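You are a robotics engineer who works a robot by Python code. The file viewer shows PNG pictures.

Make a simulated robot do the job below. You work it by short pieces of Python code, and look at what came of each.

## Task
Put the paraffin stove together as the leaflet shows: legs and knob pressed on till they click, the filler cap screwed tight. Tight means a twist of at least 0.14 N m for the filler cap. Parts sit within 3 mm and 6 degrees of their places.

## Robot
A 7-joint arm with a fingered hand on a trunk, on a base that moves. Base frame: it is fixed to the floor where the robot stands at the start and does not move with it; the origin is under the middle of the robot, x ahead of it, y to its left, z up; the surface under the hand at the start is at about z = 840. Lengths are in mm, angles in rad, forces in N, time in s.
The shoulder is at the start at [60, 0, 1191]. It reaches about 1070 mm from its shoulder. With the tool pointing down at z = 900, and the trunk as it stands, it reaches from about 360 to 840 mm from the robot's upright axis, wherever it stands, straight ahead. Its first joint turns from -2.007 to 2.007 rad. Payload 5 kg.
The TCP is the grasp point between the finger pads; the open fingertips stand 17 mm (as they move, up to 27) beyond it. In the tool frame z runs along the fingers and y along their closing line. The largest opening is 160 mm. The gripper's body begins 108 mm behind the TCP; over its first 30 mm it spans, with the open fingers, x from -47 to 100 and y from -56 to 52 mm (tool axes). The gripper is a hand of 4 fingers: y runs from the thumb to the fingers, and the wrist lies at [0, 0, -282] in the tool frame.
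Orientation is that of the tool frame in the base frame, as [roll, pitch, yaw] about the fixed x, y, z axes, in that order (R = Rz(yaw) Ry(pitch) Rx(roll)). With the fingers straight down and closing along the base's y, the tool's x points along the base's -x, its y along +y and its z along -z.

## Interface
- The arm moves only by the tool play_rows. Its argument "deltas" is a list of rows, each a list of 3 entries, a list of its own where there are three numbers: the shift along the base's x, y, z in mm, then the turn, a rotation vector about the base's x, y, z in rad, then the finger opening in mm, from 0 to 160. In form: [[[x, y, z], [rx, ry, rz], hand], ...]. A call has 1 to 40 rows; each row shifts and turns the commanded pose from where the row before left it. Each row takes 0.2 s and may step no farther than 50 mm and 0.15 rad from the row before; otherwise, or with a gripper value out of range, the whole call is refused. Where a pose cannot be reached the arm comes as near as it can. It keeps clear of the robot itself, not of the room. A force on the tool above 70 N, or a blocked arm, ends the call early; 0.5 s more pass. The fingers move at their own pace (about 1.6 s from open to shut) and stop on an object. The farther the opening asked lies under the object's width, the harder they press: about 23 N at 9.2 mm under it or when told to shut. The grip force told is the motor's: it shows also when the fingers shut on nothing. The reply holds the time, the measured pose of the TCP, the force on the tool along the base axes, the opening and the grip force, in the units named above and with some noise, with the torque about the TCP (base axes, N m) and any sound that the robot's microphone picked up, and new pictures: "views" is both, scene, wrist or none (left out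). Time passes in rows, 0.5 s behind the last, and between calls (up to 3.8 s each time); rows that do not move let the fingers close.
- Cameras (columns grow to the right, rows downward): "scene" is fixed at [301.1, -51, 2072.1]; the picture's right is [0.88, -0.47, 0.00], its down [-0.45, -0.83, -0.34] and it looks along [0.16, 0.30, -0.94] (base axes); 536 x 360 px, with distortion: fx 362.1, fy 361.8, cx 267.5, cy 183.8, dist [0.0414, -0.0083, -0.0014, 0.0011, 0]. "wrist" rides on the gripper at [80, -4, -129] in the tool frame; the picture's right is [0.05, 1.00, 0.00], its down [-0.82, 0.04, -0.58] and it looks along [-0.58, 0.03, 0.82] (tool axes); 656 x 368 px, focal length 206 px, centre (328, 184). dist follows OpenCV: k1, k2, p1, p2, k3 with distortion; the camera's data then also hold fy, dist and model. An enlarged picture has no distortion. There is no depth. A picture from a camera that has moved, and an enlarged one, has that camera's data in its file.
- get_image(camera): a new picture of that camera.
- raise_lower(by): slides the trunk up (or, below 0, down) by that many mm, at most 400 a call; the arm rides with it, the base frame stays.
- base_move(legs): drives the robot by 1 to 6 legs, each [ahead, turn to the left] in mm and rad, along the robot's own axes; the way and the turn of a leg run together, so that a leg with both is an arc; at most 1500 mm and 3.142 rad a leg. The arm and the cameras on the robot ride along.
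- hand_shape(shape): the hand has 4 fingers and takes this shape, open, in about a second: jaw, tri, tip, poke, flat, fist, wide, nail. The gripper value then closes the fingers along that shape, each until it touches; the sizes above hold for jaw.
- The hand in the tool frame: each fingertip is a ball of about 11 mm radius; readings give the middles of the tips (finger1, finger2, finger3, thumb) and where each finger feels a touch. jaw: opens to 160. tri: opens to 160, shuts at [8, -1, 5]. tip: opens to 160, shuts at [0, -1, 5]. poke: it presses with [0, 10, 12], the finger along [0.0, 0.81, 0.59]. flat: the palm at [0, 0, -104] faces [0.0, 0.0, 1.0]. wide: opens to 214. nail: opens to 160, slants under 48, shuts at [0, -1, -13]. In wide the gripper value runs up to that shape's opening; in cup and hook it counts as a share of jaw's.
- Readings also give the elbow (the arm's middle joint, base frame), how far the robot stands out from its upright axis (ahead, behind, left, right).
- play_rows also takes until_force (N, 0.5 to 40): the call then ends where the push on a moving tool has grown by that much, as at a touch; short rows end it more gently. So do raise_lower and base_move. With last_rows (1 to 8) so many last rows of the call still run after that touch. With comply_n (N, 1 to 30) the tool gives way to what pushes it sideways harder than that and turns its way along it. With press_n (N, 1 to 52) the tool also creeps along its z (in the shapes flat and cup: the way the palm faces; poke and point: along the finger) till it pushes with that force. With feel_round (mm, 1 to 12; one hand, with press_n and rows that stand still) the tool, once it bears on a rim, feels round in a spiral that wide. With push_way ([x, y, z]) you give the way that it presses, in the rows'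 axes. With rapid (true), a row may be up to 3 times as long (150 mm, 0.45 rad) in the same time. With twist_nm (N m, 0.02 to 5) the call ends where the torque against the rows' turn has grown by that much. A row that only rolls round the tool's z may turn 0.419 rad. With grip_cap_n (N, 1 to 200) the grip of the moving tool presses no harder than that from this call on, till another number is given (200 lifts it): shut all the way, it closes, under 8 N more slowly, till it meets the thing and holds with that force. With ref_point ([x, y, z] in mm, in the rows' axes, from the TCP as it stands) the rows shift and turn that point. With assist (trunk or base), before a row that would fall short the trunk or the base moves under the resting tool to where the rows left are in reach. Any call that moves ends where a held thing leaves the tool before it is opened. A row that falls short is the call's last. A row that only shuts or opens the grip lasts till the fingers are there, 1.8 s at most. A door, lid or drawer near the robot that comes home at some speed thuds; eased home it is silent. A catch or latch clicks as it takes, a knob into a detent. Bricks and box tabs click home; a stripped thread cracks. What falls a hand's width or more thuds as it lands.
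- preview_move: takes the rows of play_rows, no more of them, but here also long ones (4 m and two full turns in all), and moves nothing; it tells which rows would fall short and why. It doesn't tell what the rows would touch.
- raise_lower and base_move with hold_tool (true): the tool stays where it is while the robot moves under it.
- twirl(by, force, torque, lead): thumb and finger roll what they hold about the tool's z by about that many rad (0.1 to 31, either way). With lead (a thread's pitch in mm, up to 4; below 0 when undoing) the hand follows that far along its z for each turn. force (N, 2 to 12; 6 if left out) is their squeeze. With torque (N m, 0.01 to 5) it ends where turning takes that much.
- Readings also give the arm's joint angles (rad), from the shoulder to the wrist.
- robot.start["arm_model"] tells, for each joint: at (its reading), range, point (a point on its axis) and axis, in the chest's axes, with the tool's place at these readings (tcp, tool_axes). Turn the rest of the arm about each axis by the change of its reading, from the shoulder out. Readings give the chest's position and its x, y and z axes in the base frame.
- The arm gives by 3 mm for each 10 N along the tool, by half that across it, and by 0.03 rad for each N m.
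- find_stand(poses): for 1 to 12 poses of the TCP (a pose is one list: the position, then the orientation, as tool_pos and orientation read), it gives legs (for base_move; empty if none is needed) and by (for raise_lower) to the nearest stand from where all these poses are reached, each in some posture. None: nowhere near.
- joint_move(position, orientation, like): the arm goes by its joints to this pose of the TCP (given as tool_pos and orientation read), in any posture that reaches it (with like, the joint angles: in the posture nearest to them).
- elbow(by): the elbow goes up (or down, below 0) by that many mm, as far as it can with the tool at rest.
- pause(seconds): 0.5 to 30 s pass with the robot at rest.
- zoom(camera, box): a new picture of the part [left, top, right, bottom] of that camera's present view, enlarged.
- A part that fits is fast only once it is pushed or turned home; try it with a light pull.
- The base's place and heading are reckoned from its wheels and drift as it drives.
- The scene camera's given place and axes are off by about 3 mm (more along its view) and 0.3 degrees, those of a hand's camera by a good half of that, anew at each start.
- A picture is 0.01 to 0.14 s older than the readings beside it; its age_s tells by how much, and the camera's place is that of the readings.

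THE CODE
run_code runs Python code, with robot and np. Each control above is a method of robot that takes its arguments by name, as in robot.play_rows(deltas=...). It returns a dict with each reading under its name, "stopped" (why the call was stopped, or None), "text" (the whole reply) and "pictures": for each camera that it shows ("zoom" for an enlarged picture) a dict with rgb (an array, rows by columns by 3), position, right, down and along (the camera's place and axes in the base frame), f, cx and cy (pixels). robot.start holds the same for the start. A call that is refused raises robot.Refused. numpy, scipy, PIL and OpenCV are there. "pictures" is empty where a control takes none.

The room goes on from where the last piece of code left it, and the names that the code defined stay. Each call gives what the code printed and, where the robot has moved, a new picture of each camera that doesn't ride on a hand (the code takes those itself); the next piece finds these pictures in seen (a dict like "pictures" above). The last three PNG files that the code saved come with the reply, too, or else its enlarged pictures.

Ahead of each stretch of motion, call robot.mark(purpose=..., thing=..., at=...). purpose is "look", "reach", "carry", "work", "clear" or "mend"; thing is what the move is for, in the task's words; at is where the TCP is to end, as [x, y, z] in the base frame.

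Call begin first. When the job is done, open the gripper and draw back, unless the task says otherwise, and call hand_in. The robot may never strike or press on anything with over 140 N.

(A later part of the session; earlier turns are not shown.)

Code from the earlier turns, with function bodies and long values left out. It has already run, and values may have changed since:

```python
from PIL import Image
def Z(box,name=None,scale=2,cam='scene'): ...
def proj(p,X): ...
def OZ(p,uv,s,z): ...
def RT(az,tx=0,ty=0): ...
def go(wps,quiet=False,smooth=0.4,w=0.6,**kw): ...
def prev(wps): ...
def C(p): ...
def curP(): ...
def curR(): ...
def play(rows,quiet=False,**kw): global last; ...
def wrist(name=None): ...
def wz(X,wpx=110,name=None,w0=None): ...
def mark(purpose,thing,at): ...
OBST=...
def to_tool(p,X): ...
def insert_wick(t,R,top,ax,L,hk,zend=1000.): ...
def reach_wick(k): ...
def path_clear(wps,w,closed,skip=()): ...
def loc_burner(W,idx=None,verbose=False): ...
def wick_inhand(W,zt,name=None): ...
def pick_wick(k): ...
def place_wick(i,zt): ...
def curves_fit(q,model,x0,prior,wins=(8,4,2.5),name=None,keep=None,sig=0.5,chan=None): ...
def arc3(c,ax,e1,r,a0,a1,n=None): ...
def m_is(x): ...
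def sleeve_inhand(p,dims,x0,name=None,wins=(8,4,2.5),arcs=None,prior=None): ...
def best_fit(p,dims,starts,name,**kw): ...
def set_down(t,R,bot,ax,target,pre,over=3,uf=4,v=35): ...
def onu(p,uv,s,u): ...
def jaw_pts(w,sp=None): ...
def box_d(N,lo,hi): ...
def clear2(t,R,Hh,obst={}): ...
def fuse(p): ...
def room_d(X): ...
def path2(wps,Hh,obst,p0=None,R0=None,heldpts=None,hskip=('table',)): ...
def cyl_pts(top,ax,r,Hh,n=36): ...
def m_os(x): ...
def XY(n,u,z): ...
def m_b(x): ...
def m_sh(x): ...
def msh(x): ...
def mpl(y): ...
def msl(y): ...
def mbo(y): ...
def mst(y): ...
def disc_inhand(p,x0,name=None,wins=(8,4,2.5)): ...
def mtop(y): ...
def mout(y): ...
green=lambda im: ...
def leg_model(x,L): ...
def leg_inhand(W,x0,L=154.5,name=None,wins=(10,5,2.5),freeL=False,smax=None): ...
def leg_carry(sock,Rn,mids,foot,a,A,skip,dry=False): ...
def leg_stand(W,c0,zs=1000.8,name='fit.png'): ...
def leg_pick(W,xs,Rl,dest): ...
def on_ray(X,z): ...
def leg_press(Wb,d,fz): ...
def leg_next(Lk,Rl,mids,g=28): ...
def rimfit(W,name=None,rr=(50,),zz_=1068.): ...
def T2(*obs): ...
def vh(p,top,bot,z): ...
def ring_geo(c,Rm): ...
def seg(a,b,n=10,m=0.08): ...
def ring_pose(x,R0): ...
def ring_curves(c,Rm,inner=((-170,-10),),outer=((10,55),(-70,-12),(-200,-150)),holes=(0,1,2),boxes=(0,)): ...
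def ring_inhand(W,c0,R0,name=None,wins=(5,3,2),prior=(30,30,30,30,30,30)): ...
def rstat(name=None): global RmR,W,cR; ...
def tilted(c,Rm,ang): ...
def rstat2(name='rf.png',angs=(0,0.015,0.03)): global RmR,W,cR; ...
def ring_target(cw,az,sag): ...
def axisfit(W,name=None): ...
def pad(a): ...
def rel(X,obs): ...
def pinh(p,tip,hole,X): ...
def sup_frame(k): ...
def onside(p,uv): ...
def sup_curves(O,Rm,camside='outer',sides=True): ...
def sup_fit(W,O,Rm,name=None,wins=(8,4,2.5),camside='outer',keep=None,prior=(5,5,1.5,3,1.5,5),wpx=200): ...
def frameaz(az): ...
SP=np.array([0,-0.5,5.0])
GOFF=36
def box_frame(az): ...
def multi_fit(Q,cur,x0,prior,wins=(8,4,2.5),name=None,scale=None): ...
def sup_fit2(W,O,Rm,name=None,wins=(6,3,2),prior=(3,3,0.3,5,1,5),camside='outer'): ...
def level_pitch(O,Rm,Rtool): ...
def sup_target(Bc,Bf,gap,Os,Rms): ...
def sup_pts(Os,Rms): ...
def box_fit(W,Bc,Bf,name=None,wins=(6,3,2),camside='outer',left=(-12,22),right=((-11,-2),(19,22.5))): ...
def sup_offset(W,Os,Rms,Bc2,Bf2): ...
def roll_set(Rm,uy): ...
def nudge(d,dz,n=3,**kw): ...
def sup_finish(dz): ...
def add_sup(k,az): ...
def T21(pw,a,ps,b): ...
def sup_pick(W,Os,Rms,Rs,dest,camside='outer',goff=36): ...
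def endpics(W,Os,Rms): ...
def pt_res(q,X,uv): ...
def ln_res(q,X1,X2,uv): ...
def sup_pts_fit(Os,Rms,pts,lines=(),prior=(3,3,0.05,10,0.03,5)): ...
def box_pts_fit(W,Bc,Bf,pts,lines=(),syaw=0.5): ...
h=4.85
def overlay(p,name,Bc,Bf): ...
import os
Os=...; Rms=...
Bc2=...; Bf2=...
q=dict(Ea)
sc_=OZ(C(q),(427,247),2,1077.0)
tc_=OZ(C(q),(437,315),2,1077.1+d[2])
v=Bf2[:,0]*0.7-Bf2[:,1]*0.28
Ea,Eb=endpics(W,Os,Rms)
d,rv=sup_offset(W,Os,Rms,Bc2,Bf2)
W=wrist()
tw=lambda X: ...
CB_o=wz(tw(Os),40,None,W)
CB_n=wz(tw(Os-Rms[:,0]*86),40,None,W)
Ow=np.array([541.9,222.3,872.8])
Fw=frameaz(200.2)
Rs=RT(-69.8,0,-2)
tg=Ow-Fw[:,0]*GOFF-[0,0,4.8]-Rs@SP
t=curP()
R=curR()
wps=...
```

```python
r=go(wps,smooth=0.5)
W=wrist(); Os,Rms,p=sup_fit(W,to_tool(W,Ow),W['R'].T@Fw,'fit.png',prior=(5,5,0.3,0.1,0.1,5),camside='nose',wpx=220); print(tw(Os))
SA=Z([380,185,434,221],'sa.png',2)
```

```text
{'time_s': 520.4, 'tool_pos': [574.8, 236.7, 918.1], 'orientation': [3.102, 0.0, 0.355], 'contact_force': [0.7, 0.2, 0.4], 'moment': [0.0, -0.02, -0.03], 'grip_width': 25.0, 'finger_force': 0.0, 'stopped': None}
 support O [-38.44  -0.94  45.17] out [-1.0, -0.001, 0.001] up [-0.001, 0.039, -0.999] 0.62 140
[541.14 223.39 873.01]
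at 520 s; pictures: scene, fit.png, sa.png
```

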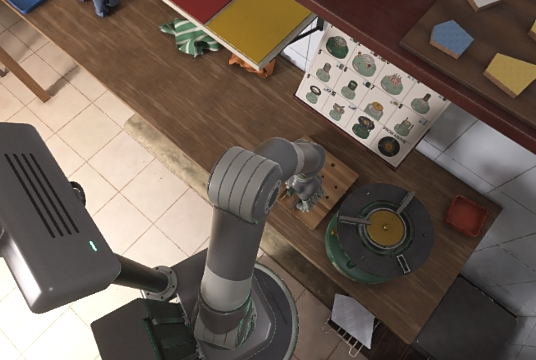

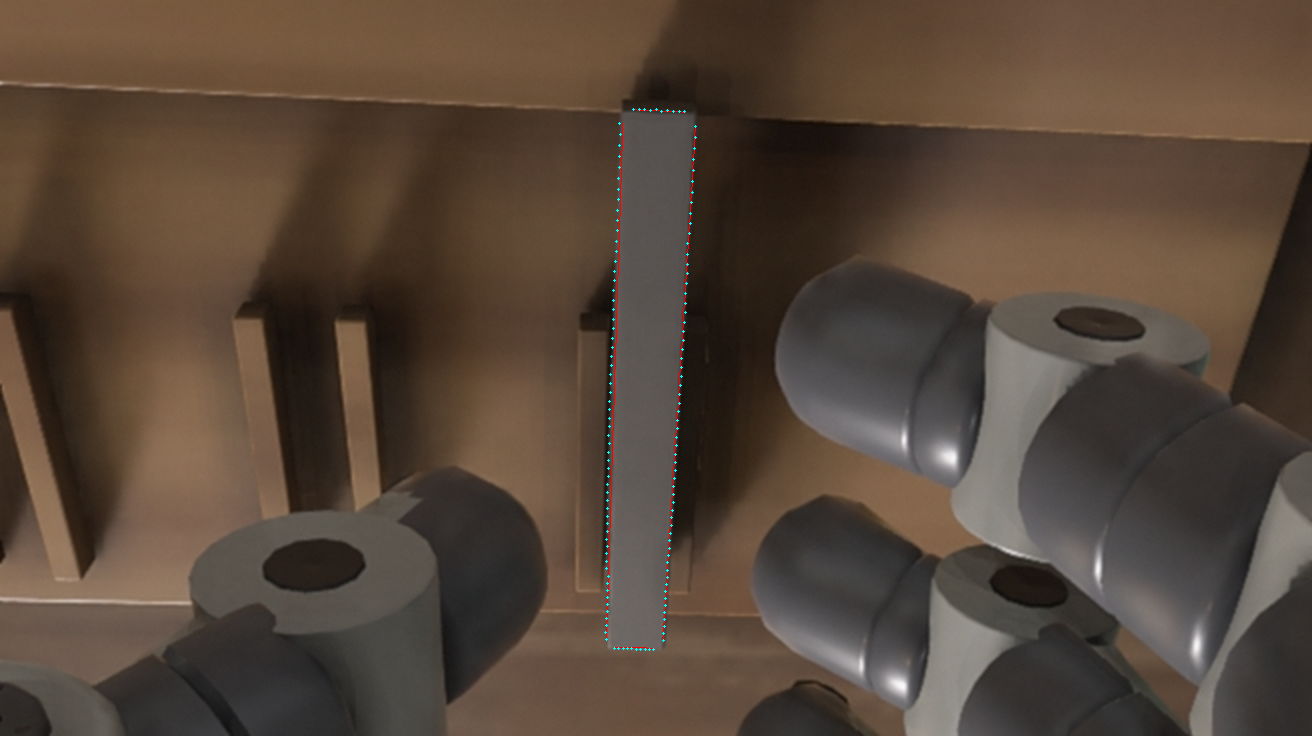

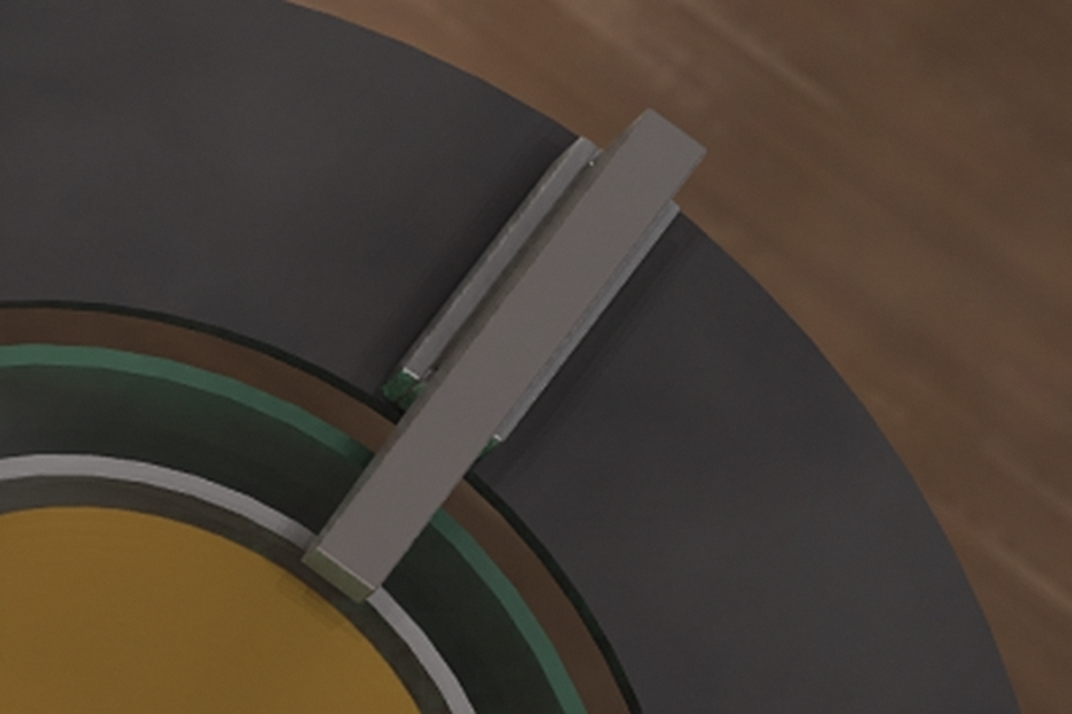

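```python
for k,(pw,a_,b_) in {'sup outer L':(CB_o,(218,168),(650,108)),'sup outer R':(CB_o,(462,176),(706,150)),'nose L':(CB_n,(257,173),(318,545)),'nose R':(CB_n,(430,169),(376,587)),'box outer L':(CB_o,(113,56),(583,137)),'box outer R':(CB_o,(493,72),(680,208))}.items():
    print(k,T21(pw,a_,SA,b_))
Bc,Bf=box_frame(261.1)
res=sup_pick(W,Os,Rms,Rs,Bc+[0,0,15]-Bf[:,0]*13,camside='nose')
if res:
    Os,Rms=res; W=wrist(); Ea,Eb=endpics(W,Os,Rms)
```

```text
sup outer L (array([ 821.22,   51.26, 1094.03]), [0.42, 0.42])
sup outer R (array([ 824.74,   42.17, 1093.82]), [0.6, 0.6])
nose L (array([ 741.44,   20.22, 1095.01]), [0.65, 0.65])
nose R (array([ 745.07,   11.41, 1095.02]), [0.64, 0.64])
box outer L (array([ 819.08,   54.17, 1076.92]), [0.26, 0.26])
box outer R (array([ 825.19,   38.45, 1076.89]), [0.48, 0.48])
{'time_s': 522.8, 'tool_pos': [574.1, 233.6, 873.2], 'orientation': [3.109, -0.004, 0.353], 'contact_force': [-0.2, 0.0, -0.5], 'moment': [0.03, -0.01, -0.02], 'grip_width': 25.0, 'finger_force': 0.1, 'stopped': None}
 support O [-36.05  -0.59  -0.36] out [-1.0, 0.0, -0.005] up [0.005, 0.033, -0.999] 0.39 140
{'time_s': 524.5, 'tool_pos': [574.1, 233.3, 873.2], 'orientation': [3.109, -0.004, 0.353], 'contact_force': [0.0, -1.1, 1.1], 'moment': [-0.01, -0.02, 0.0], 'grip_width': 5.2, 'finger_force': 13.9, 'stopped': None}
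   mean force: [0.14, -0.52, 0.07] | touch: [[31.1, 4.7, 6.4], [0.5, 3.8, 6.4], [-29.2, 3.4, 6.7], [1.1, -5.8, 4.4]]
{'time_s': 525.9, 'tool_pos': [572.6, 233.0, 895.6], 'orientation': [3.109, -0.004, 0.353], 'contact_force': [0.1, 0.1, -0.4], 'moment': [-0.02, 0.0, -0.02], 'grip_width': 5.3, 'finger_force': 14.3, 'stopped': None}
   touch: [[30.7, 5.2, 6.2], [0.4, 4.1, 5.8], [-30.6, 3.1, 6.5], [-0.2, -6.5, 3.6]]
 support O [-36.    -1.26  -0.38] out [-1.0, -0.025, -0.006] up [0.005, 0.033, -0.999] 0.26 135
 support O [-36.    -1.3   -0.42] out [-1.0, -0.025, -0.006] up [0.005, 0.04, -0.999] 0.26 [126, 58] tab foot [-12.12  -1.76  25.99]
at 526 s; pictures: scene, fit0.png, fit.png, ends.png
```

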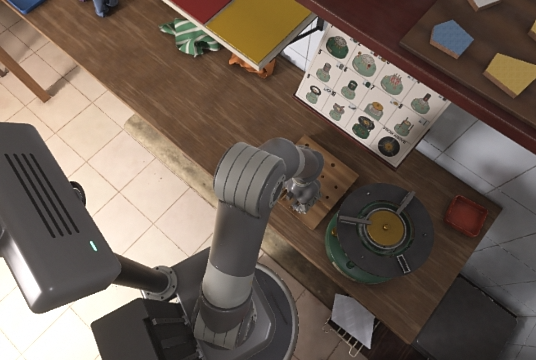

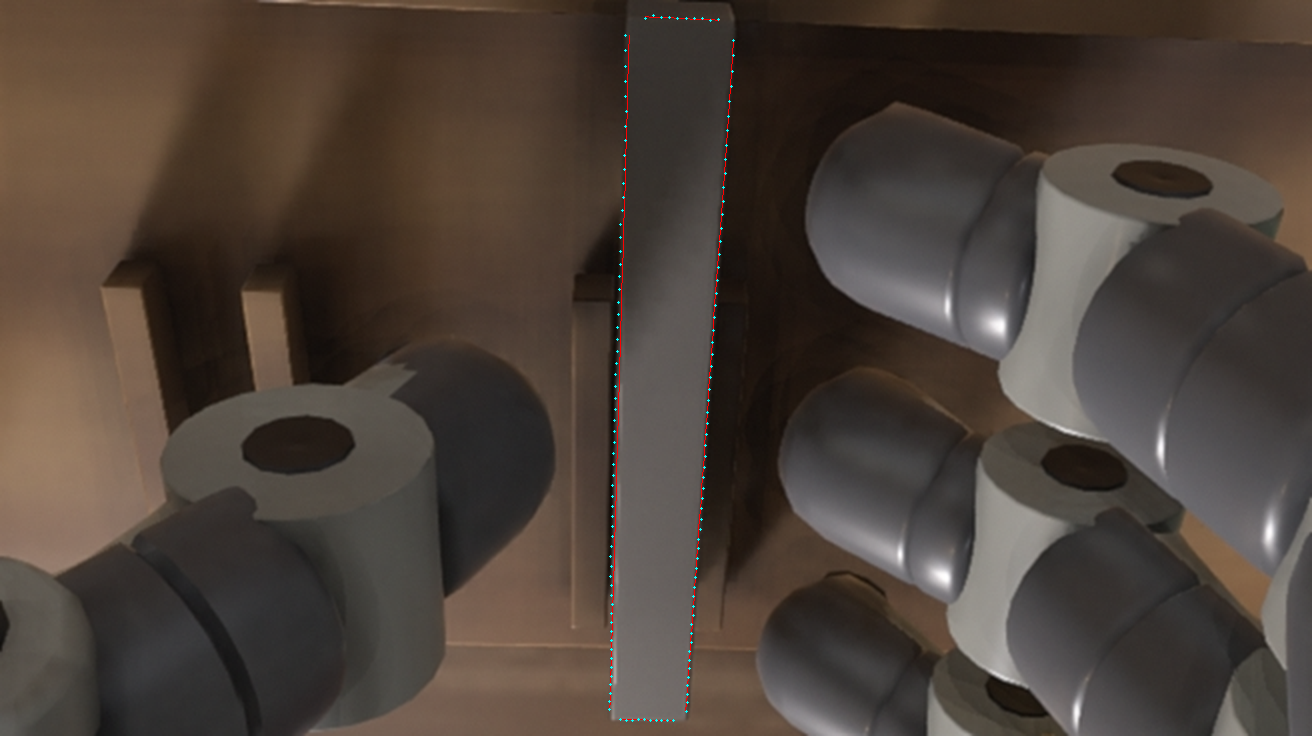

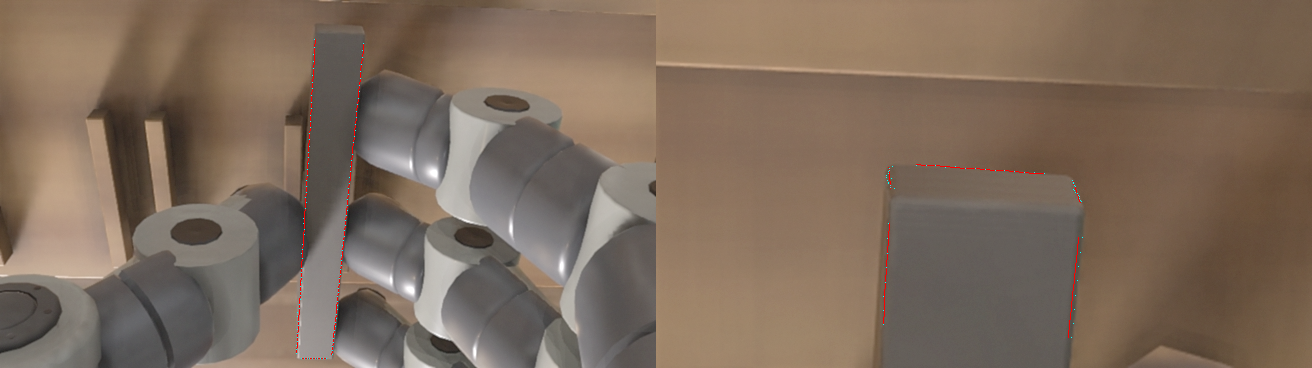

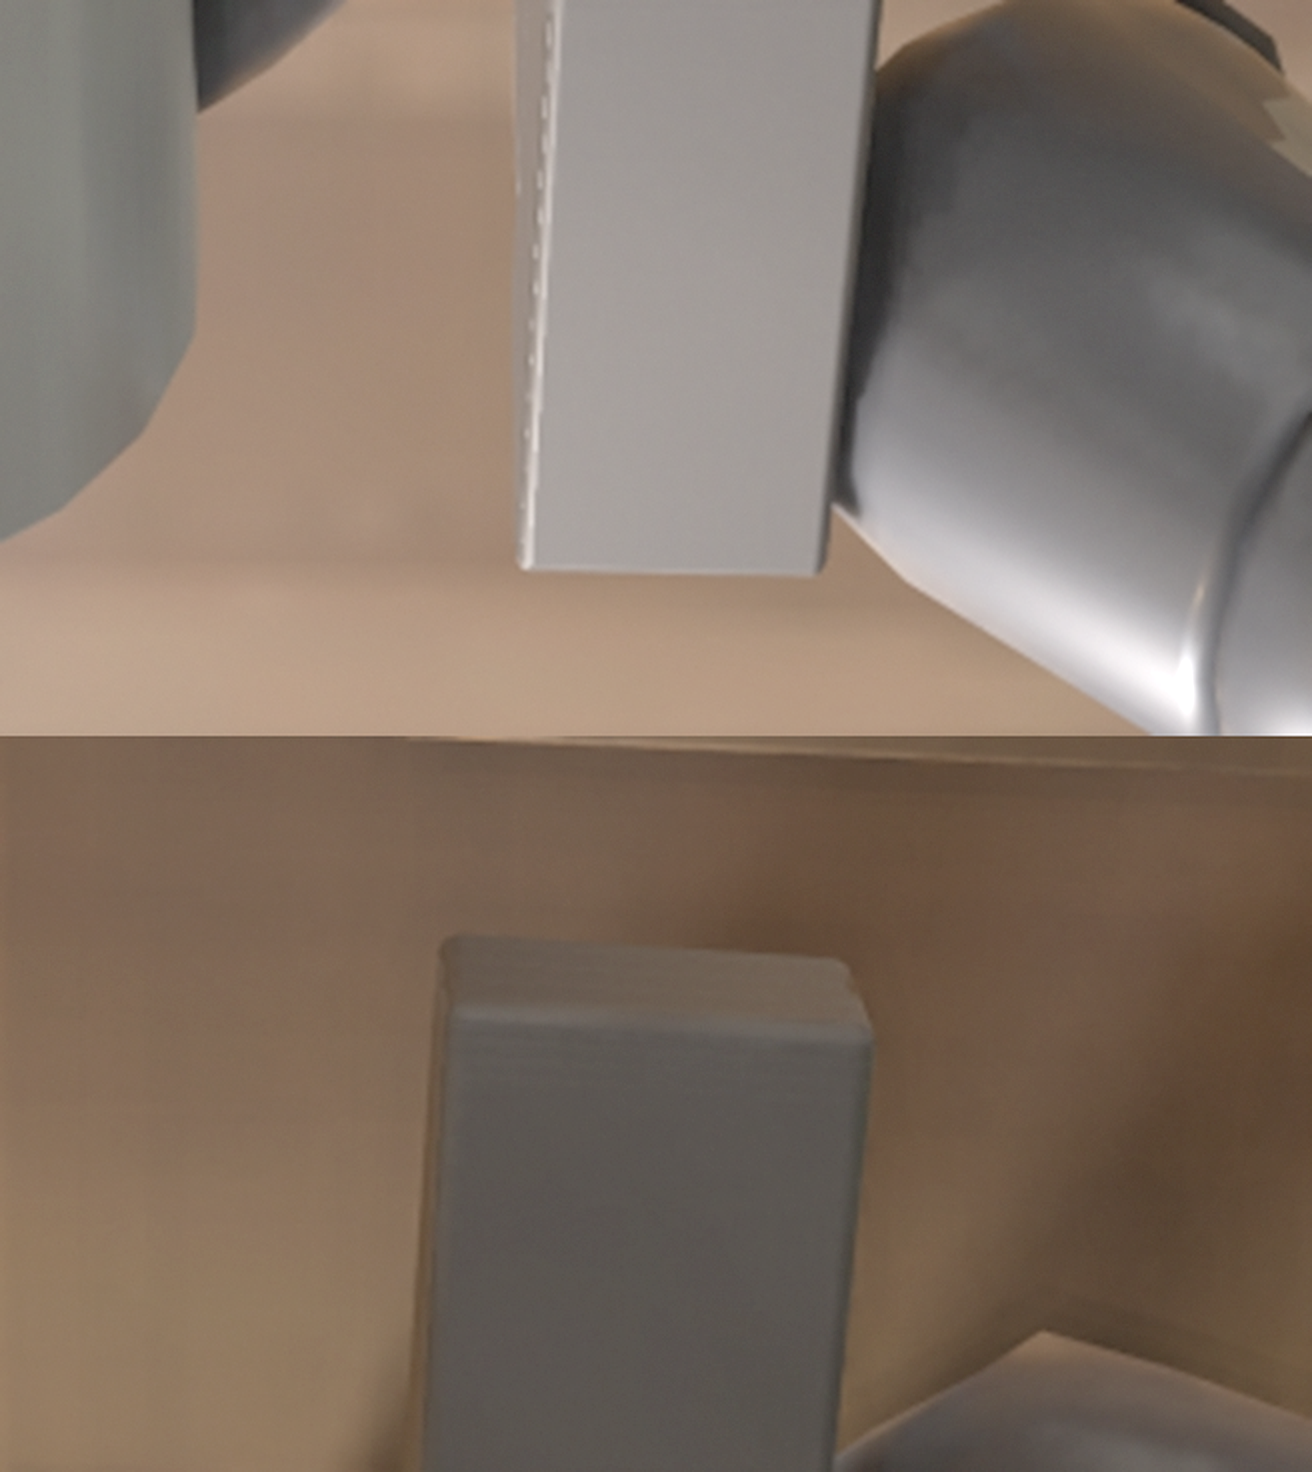

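```python
Os,Rms=sup_pts_fit(Os,Rms,[(Ea,(0,-h,0),(522,573)),(Ea,(0,h,0),(825,577)),(Eb,(86,-h,0),(452,277)),(Eb,(86,h,0),(874,304)),(Eb,(86,-h,6.6),(441,199)),(Eb,(86,h,6.6),(847,224))],[(Ea,(4,-h,14),(4,-h,26),(515,100)),(Ea,(0,-h,0),(0,-h,14),(515,400)),(Eb,(86,-h,6.6),(54.3,-h,14.2),(409,735))])
th,Rb=sup_target(Bc,Bf,4.5,Os,Rms); print(np.degrees(np.arctan2(Rb[1,1],Rb[0,1])))
wps=[(np.array([555,225,1010.]),RT(-62,0,-2),None,170),(np.array([545,185,1135.]),RT(-50,0,-2),None,170),(np.array([610,0,1142.]),RT(-25,0,-2),None,180),(th+[-10,12,20],Rb,None,170),(th,Rb,None,50)]
print(path2(wps,jaw_pts(10),OBST,heldpts=sup_pts(Os,Rms))); print(path2(wps[:-1],jaw_pts(10),OBST,heldpts=sup_pts(Os,Rms))); prev(wps+[(th-[0,0,16],Rb,None,50)])
```

```text
support O [-36.16  -0.93  -0.43] out [-1.0, -0.022, -0.005] up [0.004, 0.063, -0.998] res [-0.2, -0.7, -0.8, -0.8, 1.3, -1.9, -0.3, -2.6, 1.0, 2.7, -1.3, 2.8, 0.4, 0.9, 1.0]
-7.659552949689245
[(4.3, 'held-bC0', [687.0, -93.0, 1108.0]), (4.3, 'held-bC1', [687.0, -93.0, 1108.0]), (4.3, 'held-bC2', [687.0, -93.0, 1108.0]), (11.9, 'bC0', [687.0, -93.0, 1108.0]), (12.9, 'bC1', [687.0, -93.0, 1108.0])]
[(20.5, 'held-supA5', [582.0, 79.0, 1139.0]), (23.3, 'held-supA4', [588.0, 62.0, 1140.0]), (24.3, 'held-bC0', [677.0, -81.0, 1128.0]), (24.3, 'held-bC1', [677.0, -81.0, 1128.0]), (24.3, 'held-bC2', [677.0, -81.0, 1128.0])]
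every row is in reach
fingertips at the last pose, as now bent (base frame): [[704.0, -65.0, 1087.0], [699.0, -95.0, 1087.0], [694.0, -125.0, 1086.0], [671.0, -91.0, 1087.0]]
at 526 s; pictures: scene
```

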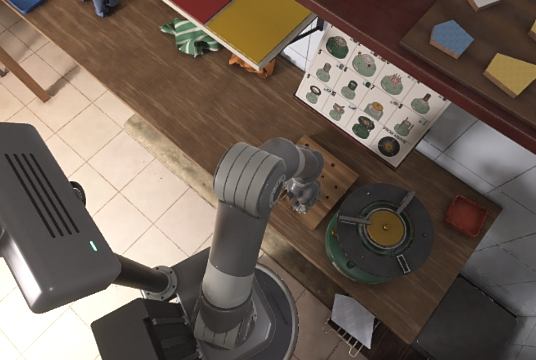

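```python
r=go(wps,smooth=0.5,w=0.7)
W=wrist('w.png')
def boxpics(W,Bc,Bf):
    a=wz(Bc-Bf[:,0]*14-[0,0,3],60,None,W); b=wz(Bc+Bf[:,0]*10,110,None,W)
    Image.fromarray(np.vstack([a['rgb'],b['rgb']])).resize((1312,1472),Image.LANCZOS).point(lambda v:min(255,int(255*(v/220)**0.7))).save('bx.png'); return a,b
Xa,Xb=boxpics(W,Bc,Bf)
u,v=proj(C(seen['scene']),Bc+[0,0,12])[0]; SC=Z([float(u-21),float(v-17),float(u+21),float(v+17)],'sc.png',2)
```

```text
{'time_s': 530.7, 'tool_pos': [685.8, -92.8, 1107.7], 'orientation': [3.081, 0.002, 1.435], 'contact_force': [-0.2, -0.2, -0.1], 'moment': [-0.01, -0.04, -0.02], 'grip_width': 5.3, 'finger_force': 13.8, 'stopped': None}
   touch: [[30.9, 4.9, 5.4], [-0.5, 4.1, 5.7], [-30.3, 3.3, 6.3], [0.7, -5.6, 3.7]]
at 531 s; pictures: scene, w.png, bx.png, sc.png
```

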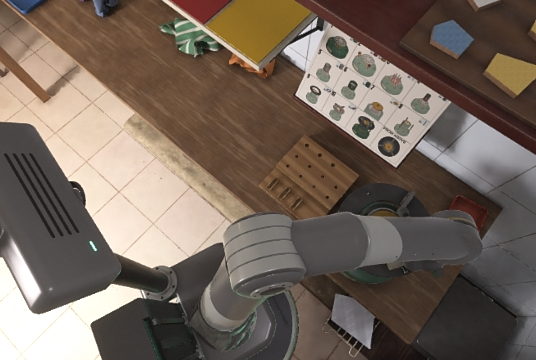

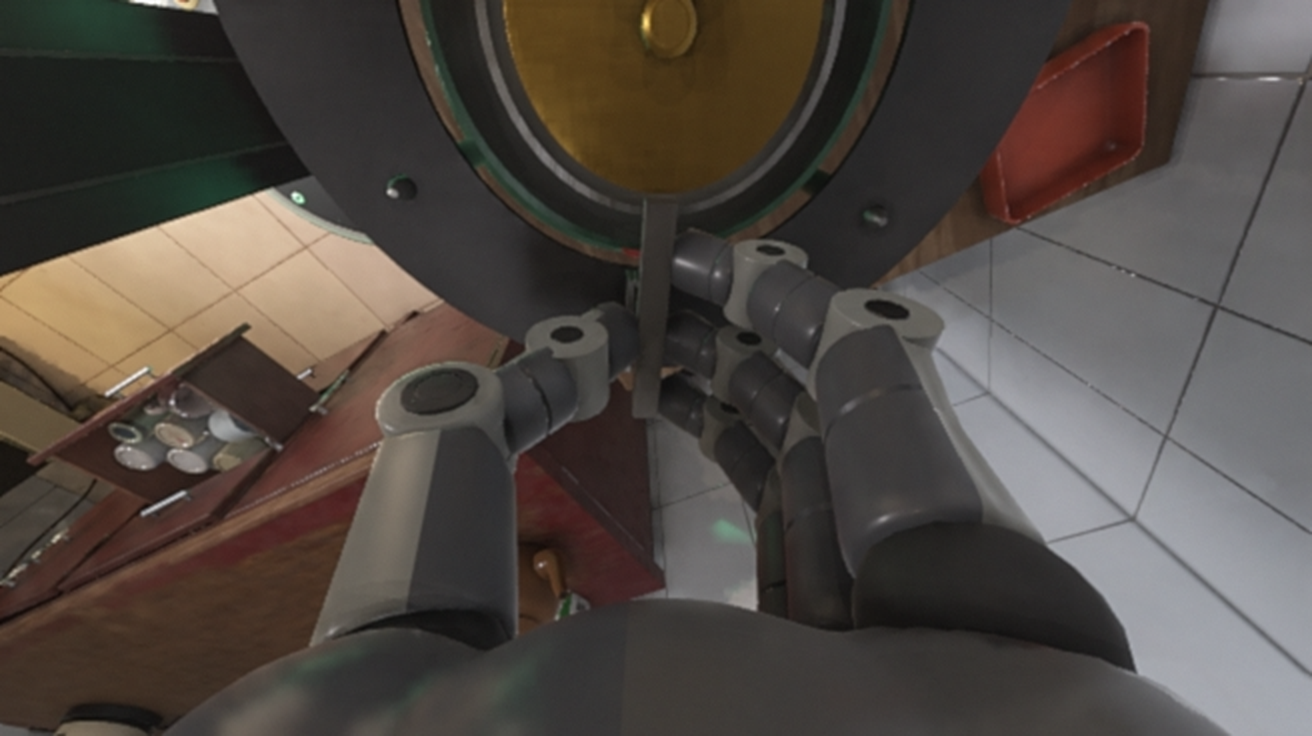

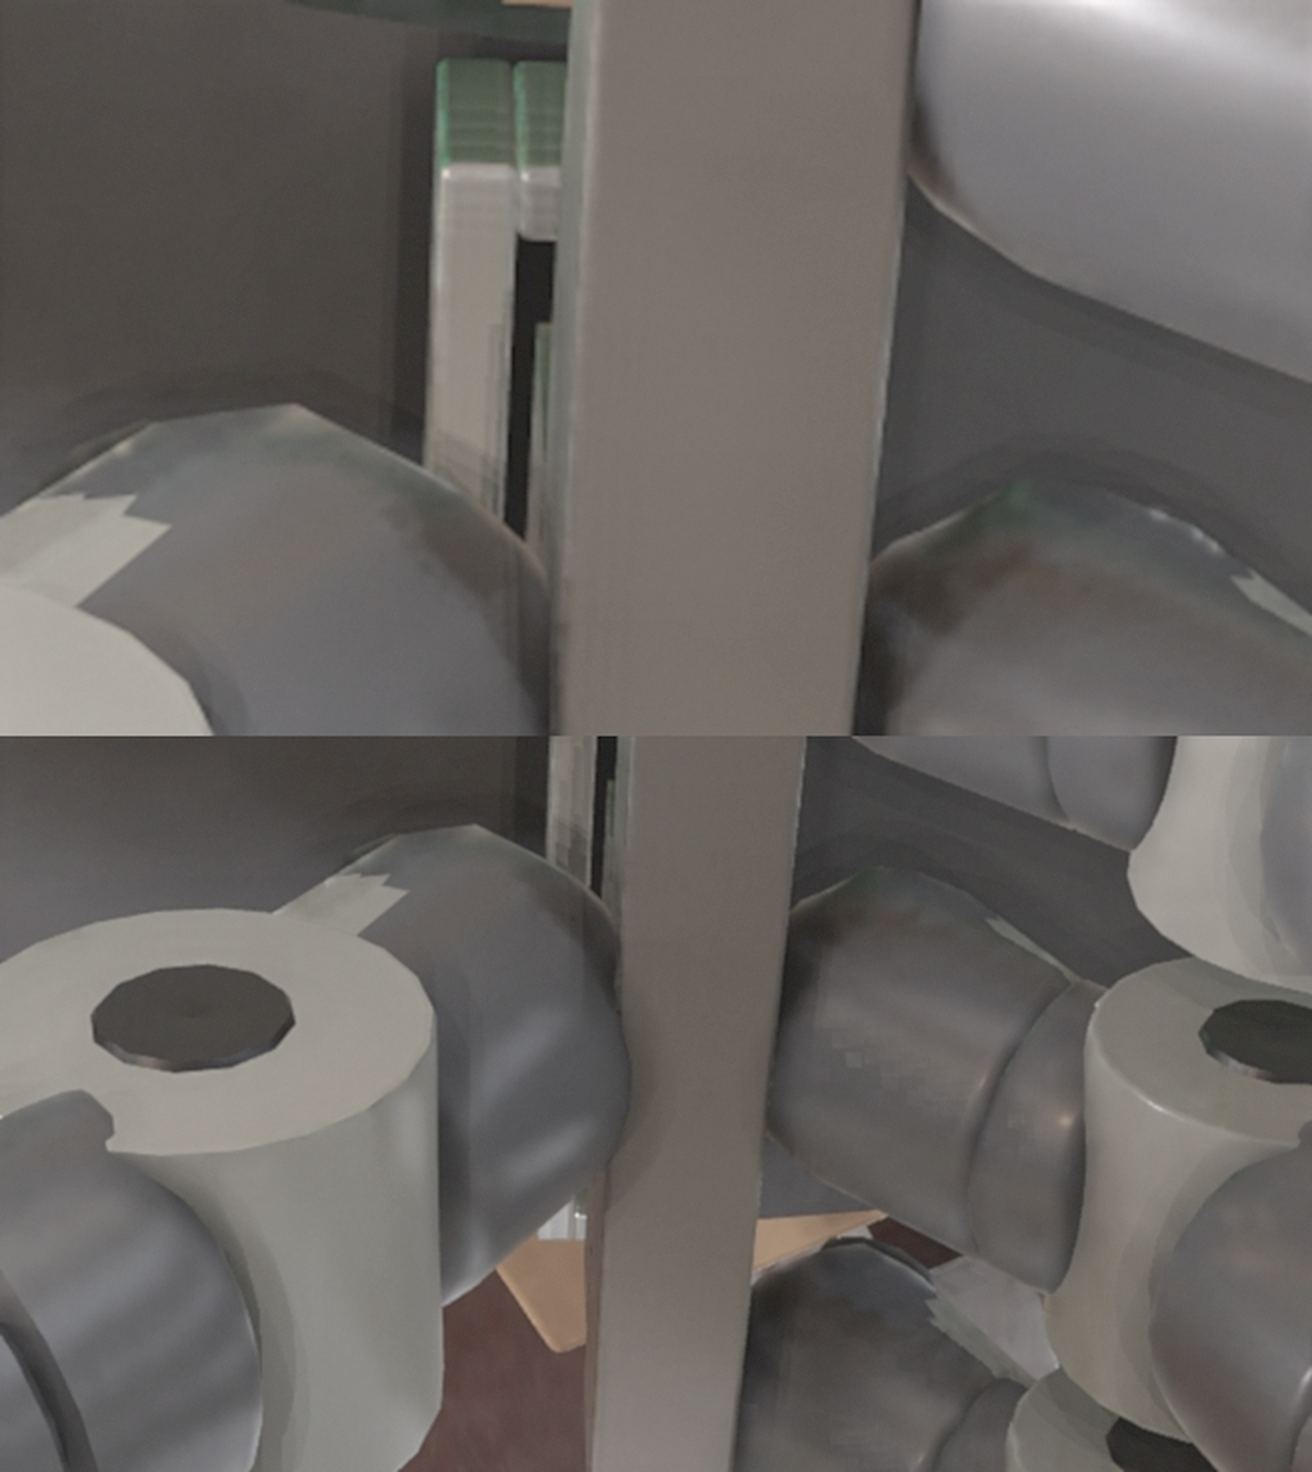

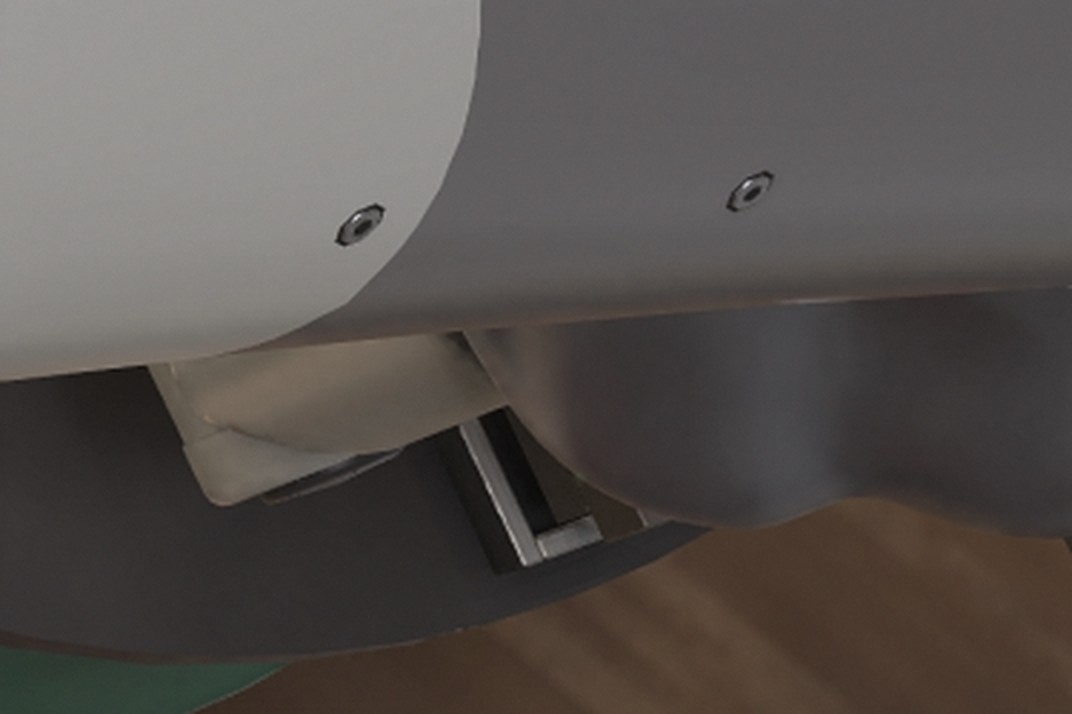

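```python
def camW(p):
    q=dict(p); q['position']=W['position']; q['right'],q['down'],q['along']=W['right'],W['down'],W['along']; return C(q)
Bc2,Bf2=box_pts_fit(W,Bc,Bf,[(Xa,(-23.25,-8.45,0),(439,168)),(Xa,(-23.25,-8.45,10.5),(437,59)),(Xa,(-20.5,-5.4,0),(517,239)),(Xb,(23.25,-5.4,0),(572,504))],[(Xa,(-23,-8.45,0),(0,-8.45,0),(424,460)),(Xa,(-23,-5.4,0),(0,-5.4,0),(503,520))])
d,rv=sup_offset(W,Os,Rms,Bc2,Bf2)
sc_=OZ(camW(Xa),(517,239),2,1077.1); tc_=OZ(camW(Xa),(536,323),2,1077.1+d[2]); print('corner gap (out, side)',Bf2.T@(tc_-sc_))
print('model corner px',proj(camW(Xa),W['tcp']+W['R']@(Os-Rms[:,0]*44-Rms[:,1]*h-Rms[:,2]*26.3))*2)
```

```text
box [ 684.23 -104.46 1077.1    -0.18] res [-0.5, -0.1, -0.2, 0.3, -0.8, -0.2, 0.3, -0.1, -1.7, 0.4]
 tab - slot (out, side, up) [0.73 0.29 4.63] turn (roll,pitch,yaw) deg [-0.09 -0.41 -0.03]
corner gap (out, side) [1.27 0.68 4.63]
model corner px [[538.37 319.65]]
at 531 s; pictures: none, as the robot has not moved
```

```python
r=nudge(np.array([0.7,0.15,0]),d[2]-1.6,until_force=2.5)
W=wrist(); Xa,Xb=boxpics(W,Bc2,Bf2); os.remove('bx.png'); overlay(Xa,'ea.png',Bc2,Bf2)
d,rv=sup_offset(W,Os,Rms,Bc2,Bf2)
```

```text
{'time_s': 531.6, 'tool_pos': [684.8, -92.5, 1105.3], 'orientation': [3.081, 0.002, 1.435], 'contact_force': [0.7, -0.2, 0.2], 'moment': [-0.06, -0.03, 0.02], 'grip_width': 5.3, 'finger_force': 14.5, 'stopped': None}
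   touch: [[30.8, 5.2, 5.3], [0.2, 3.8, 5.8], [-30.4, 3.1, 6.4], [-0.8, -5.8, 3.9]]
 tab - slot (out, side, up) [-0.18 -0.02  1.55] turn (roll,pitch,yaw) deg [-0.07 -0.39 -0.05]
at 532 s; pictures: scene, ea.png
```

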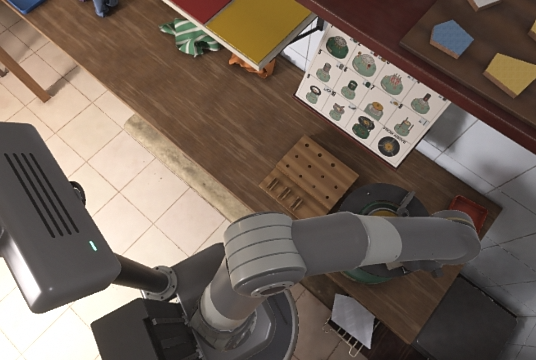

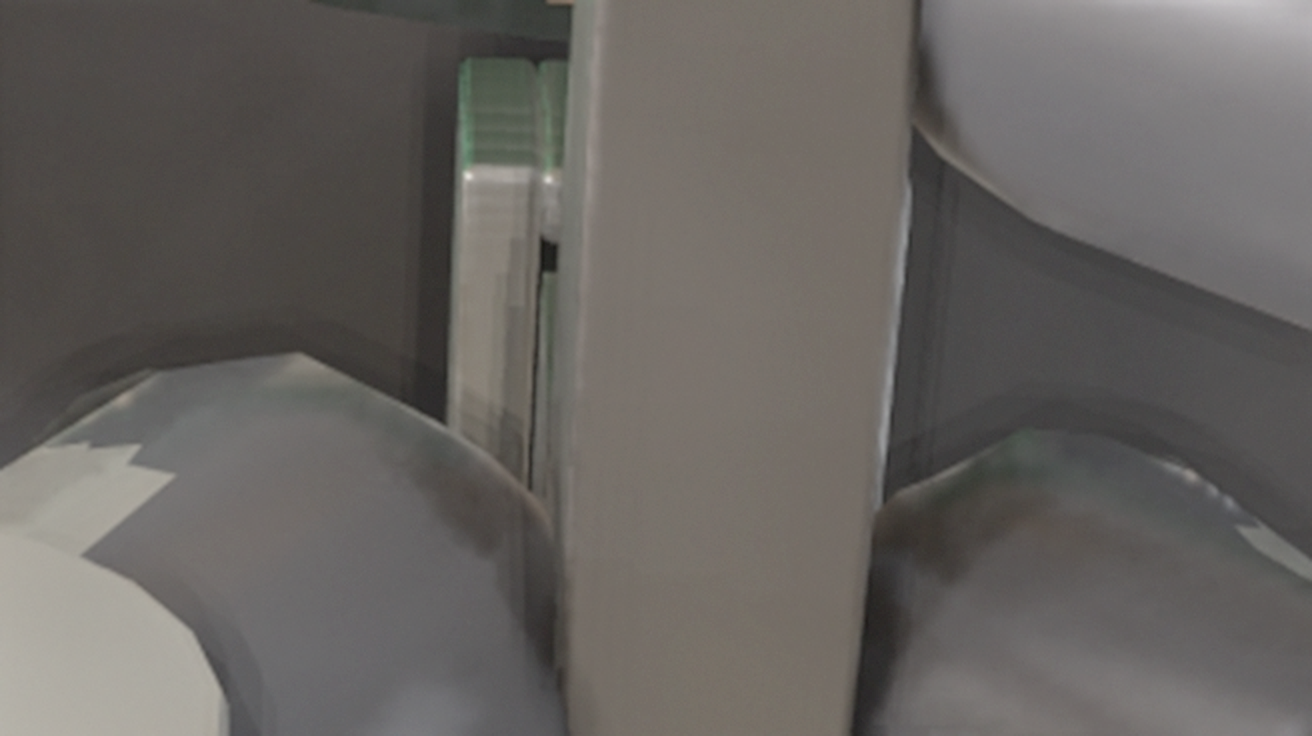

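```python
v=Bf2[:,1]*0.42
r=play([[[float(v[0]),float(v[1]),-0.4],[0,0,0],0]]+[[[0,0,-1.0],[0,0,0],0]]*4+[[[0,0,0],[0,0,0],0]]*2,until_force=2)
W=wrist(); Xa,Xb=boxpics(W,Bc2,Bf2); os.remove('bx.png'); overlay(Xa,'ea.png',Bc2,Bf2)
d,rv=sup_offset(W,Os,Rms,Bc2,Bf2)
```

```text
{'time_s': 533.2, 'tool_pos': [686.7, -93.8, 1100.7], 'orientation': [3.081, 0.002, 1.435], 'contact_force': [-0.4, -0.6, -0.4], 'moment': [0.0, -0.02, 0.03], 'grip_width': 5.3, 'finger_force': 14.0, 'stopped': None}
   mean force: [-0.71, -0.11, -1.2] | touch: [[31.0, 5.7, 5.1], [-0.6, 3.7, 6.1], [-30.3, 3.1, 6.2], [0.0, -6.1, 4.4]]
 tab - slot (out, side, up) [-0.12  1.15 -2.28] turn (roll,pitch,yaw) deg [-0.09 -0.37 -0.05]
at 533 s; pictures: scene, ea.png
```

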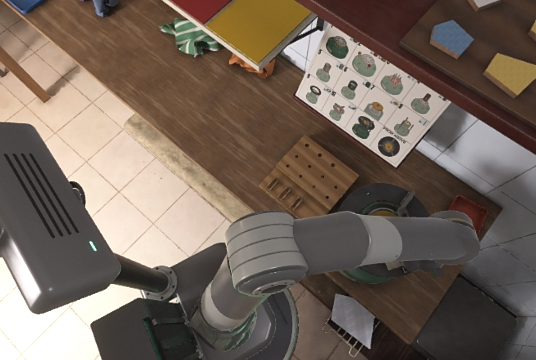

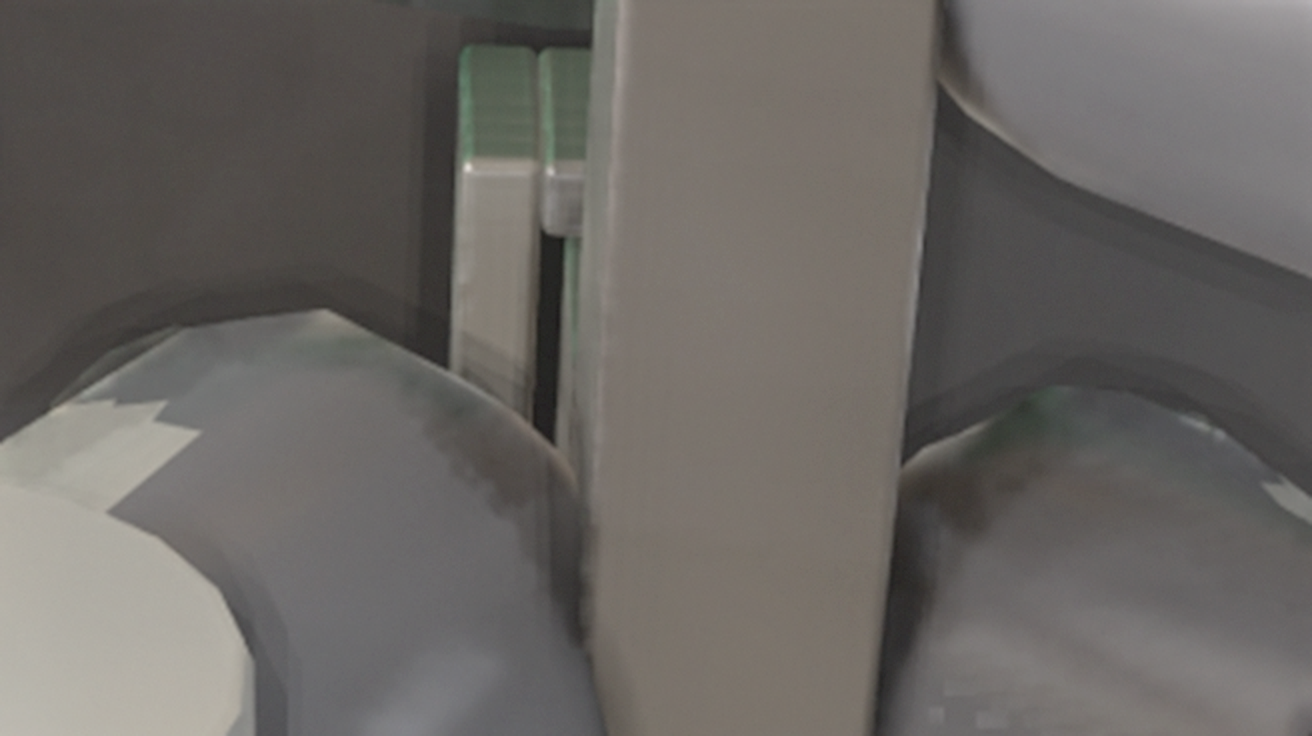

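```python
v=-Bf2[:,1]*0.35; n=5
r=play([[[float(v[0]),float(v[1]),-1.3],[0,0,0],0]]+[[[0,0,-1.3],[0,0,0],0]]*4,until_force=2.2)
tend=np.array([520,230,1165.])
mark('clear','pan support',tend)
r=play([[[0,0,0],[0,0,0],22]],quiet=True)
W=wrist(); tw=lambda X:W['tcp']+W['R']@X
CC_o=wz(tw(Os),40,None,W); CC_n=wz(tw(Os-Rms[:,0]*86),40,None,W)
Image.fromarray(np.hstack([CC_o['rgb'],CC_n['rgb']])).point(lambda v:min(255,int(255*(v/220)**0.7))).save('cc.png')
add_sup('C',261.1)
t=curP(); R=curR()
wps=[(t+[0,0,50],R,22,80),(np.array([600,20,1165.]),RT(5),70,180),(tend,RT(25),90,200)]
print(path2(wps[1:],jaw_pts(90),OBST,p0=t+[0,0,50],R0=R)); prev(wps)
```

```text
{'time_s': 534.5, 'tool_pos': [687.2, -92.8, 1093.5], 'orientation': [3.081, 0.003, 1.435], 'contact_force': [-0.9, 0.1, -1.3], 'moment': [0.02, 0.0, -0.01], 'grip_width': 5.3, 'finger_force': 14.1, 'stopped': None}
   touch: [[30.9, 4.9, 4.4], [-0.1, 3.2, 6.7], [-30.3, 2.8, 6.5], [-0.2, -7.1, 4.4]]
[(44.1, 'supC0', [656.0, -51.0, 1152.0]), (44.7, 'supC1', [656.0, -51.0, 1152.0]), (44.8, 'supC2', [656.0, -51.0, 1152.0]), (45.5, 'supC3', [656.0, -51.0, 1152.0]), (48.1, 'supC4', [667.0, -65.0, 1149.0])]
every row is in reach
fingertips at the last pose, as now bent (base frame): [[525.0, 265.0, 1158.0], [539.0, 239.0, 1157.0], [551.0, 211.0, 1158.0], [497.0, 219.0, 1160.0]]
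at 536 s; pictures: scene, cc.png
```

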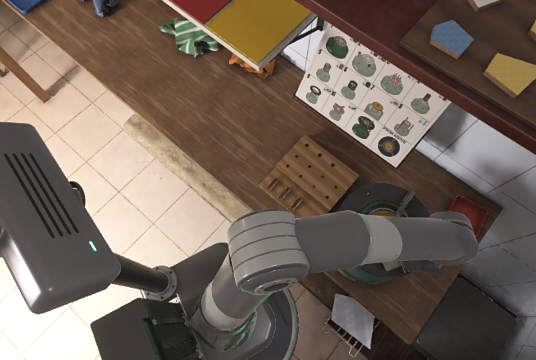

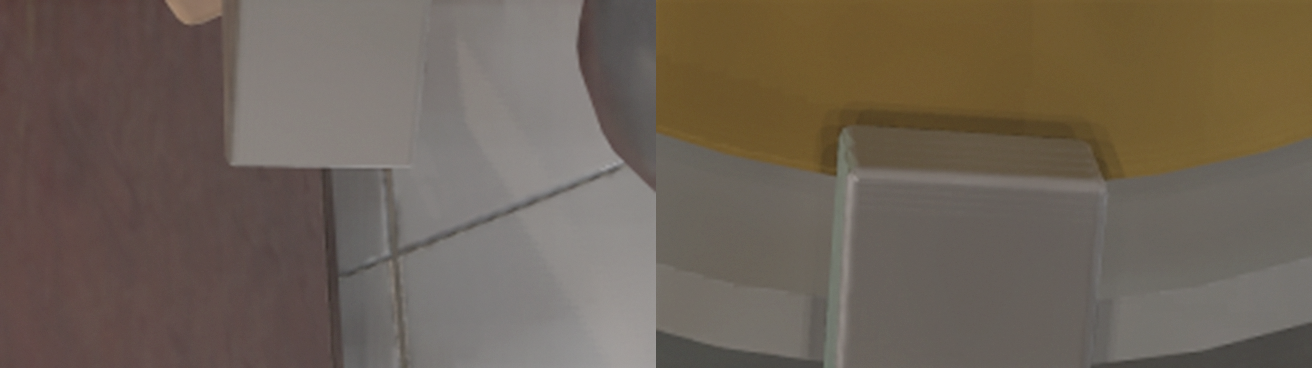

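```python
r=go(wps,smooth=0.4)
W=wrist('w.png')
SF=Z([322,175,448,290],'sf.png',2)
SC=Z([372,236,426,280],'sc.png',2)
```

```text
{'time_s': 539.2, 'tool_pos': [520.0, 231.1, 1164.2], 'orientation': [3.136, -0.003, 2.01], 'contact_force': [-0.1, 0.0, 1.1], 'moment': [0.02, -0.02, 0.02], 'grip_width': 90.6, 'finger_force': 0.0, 'stopped': None}
at 539 s; pictures: scene, w.png, sf.png, sc.png
```

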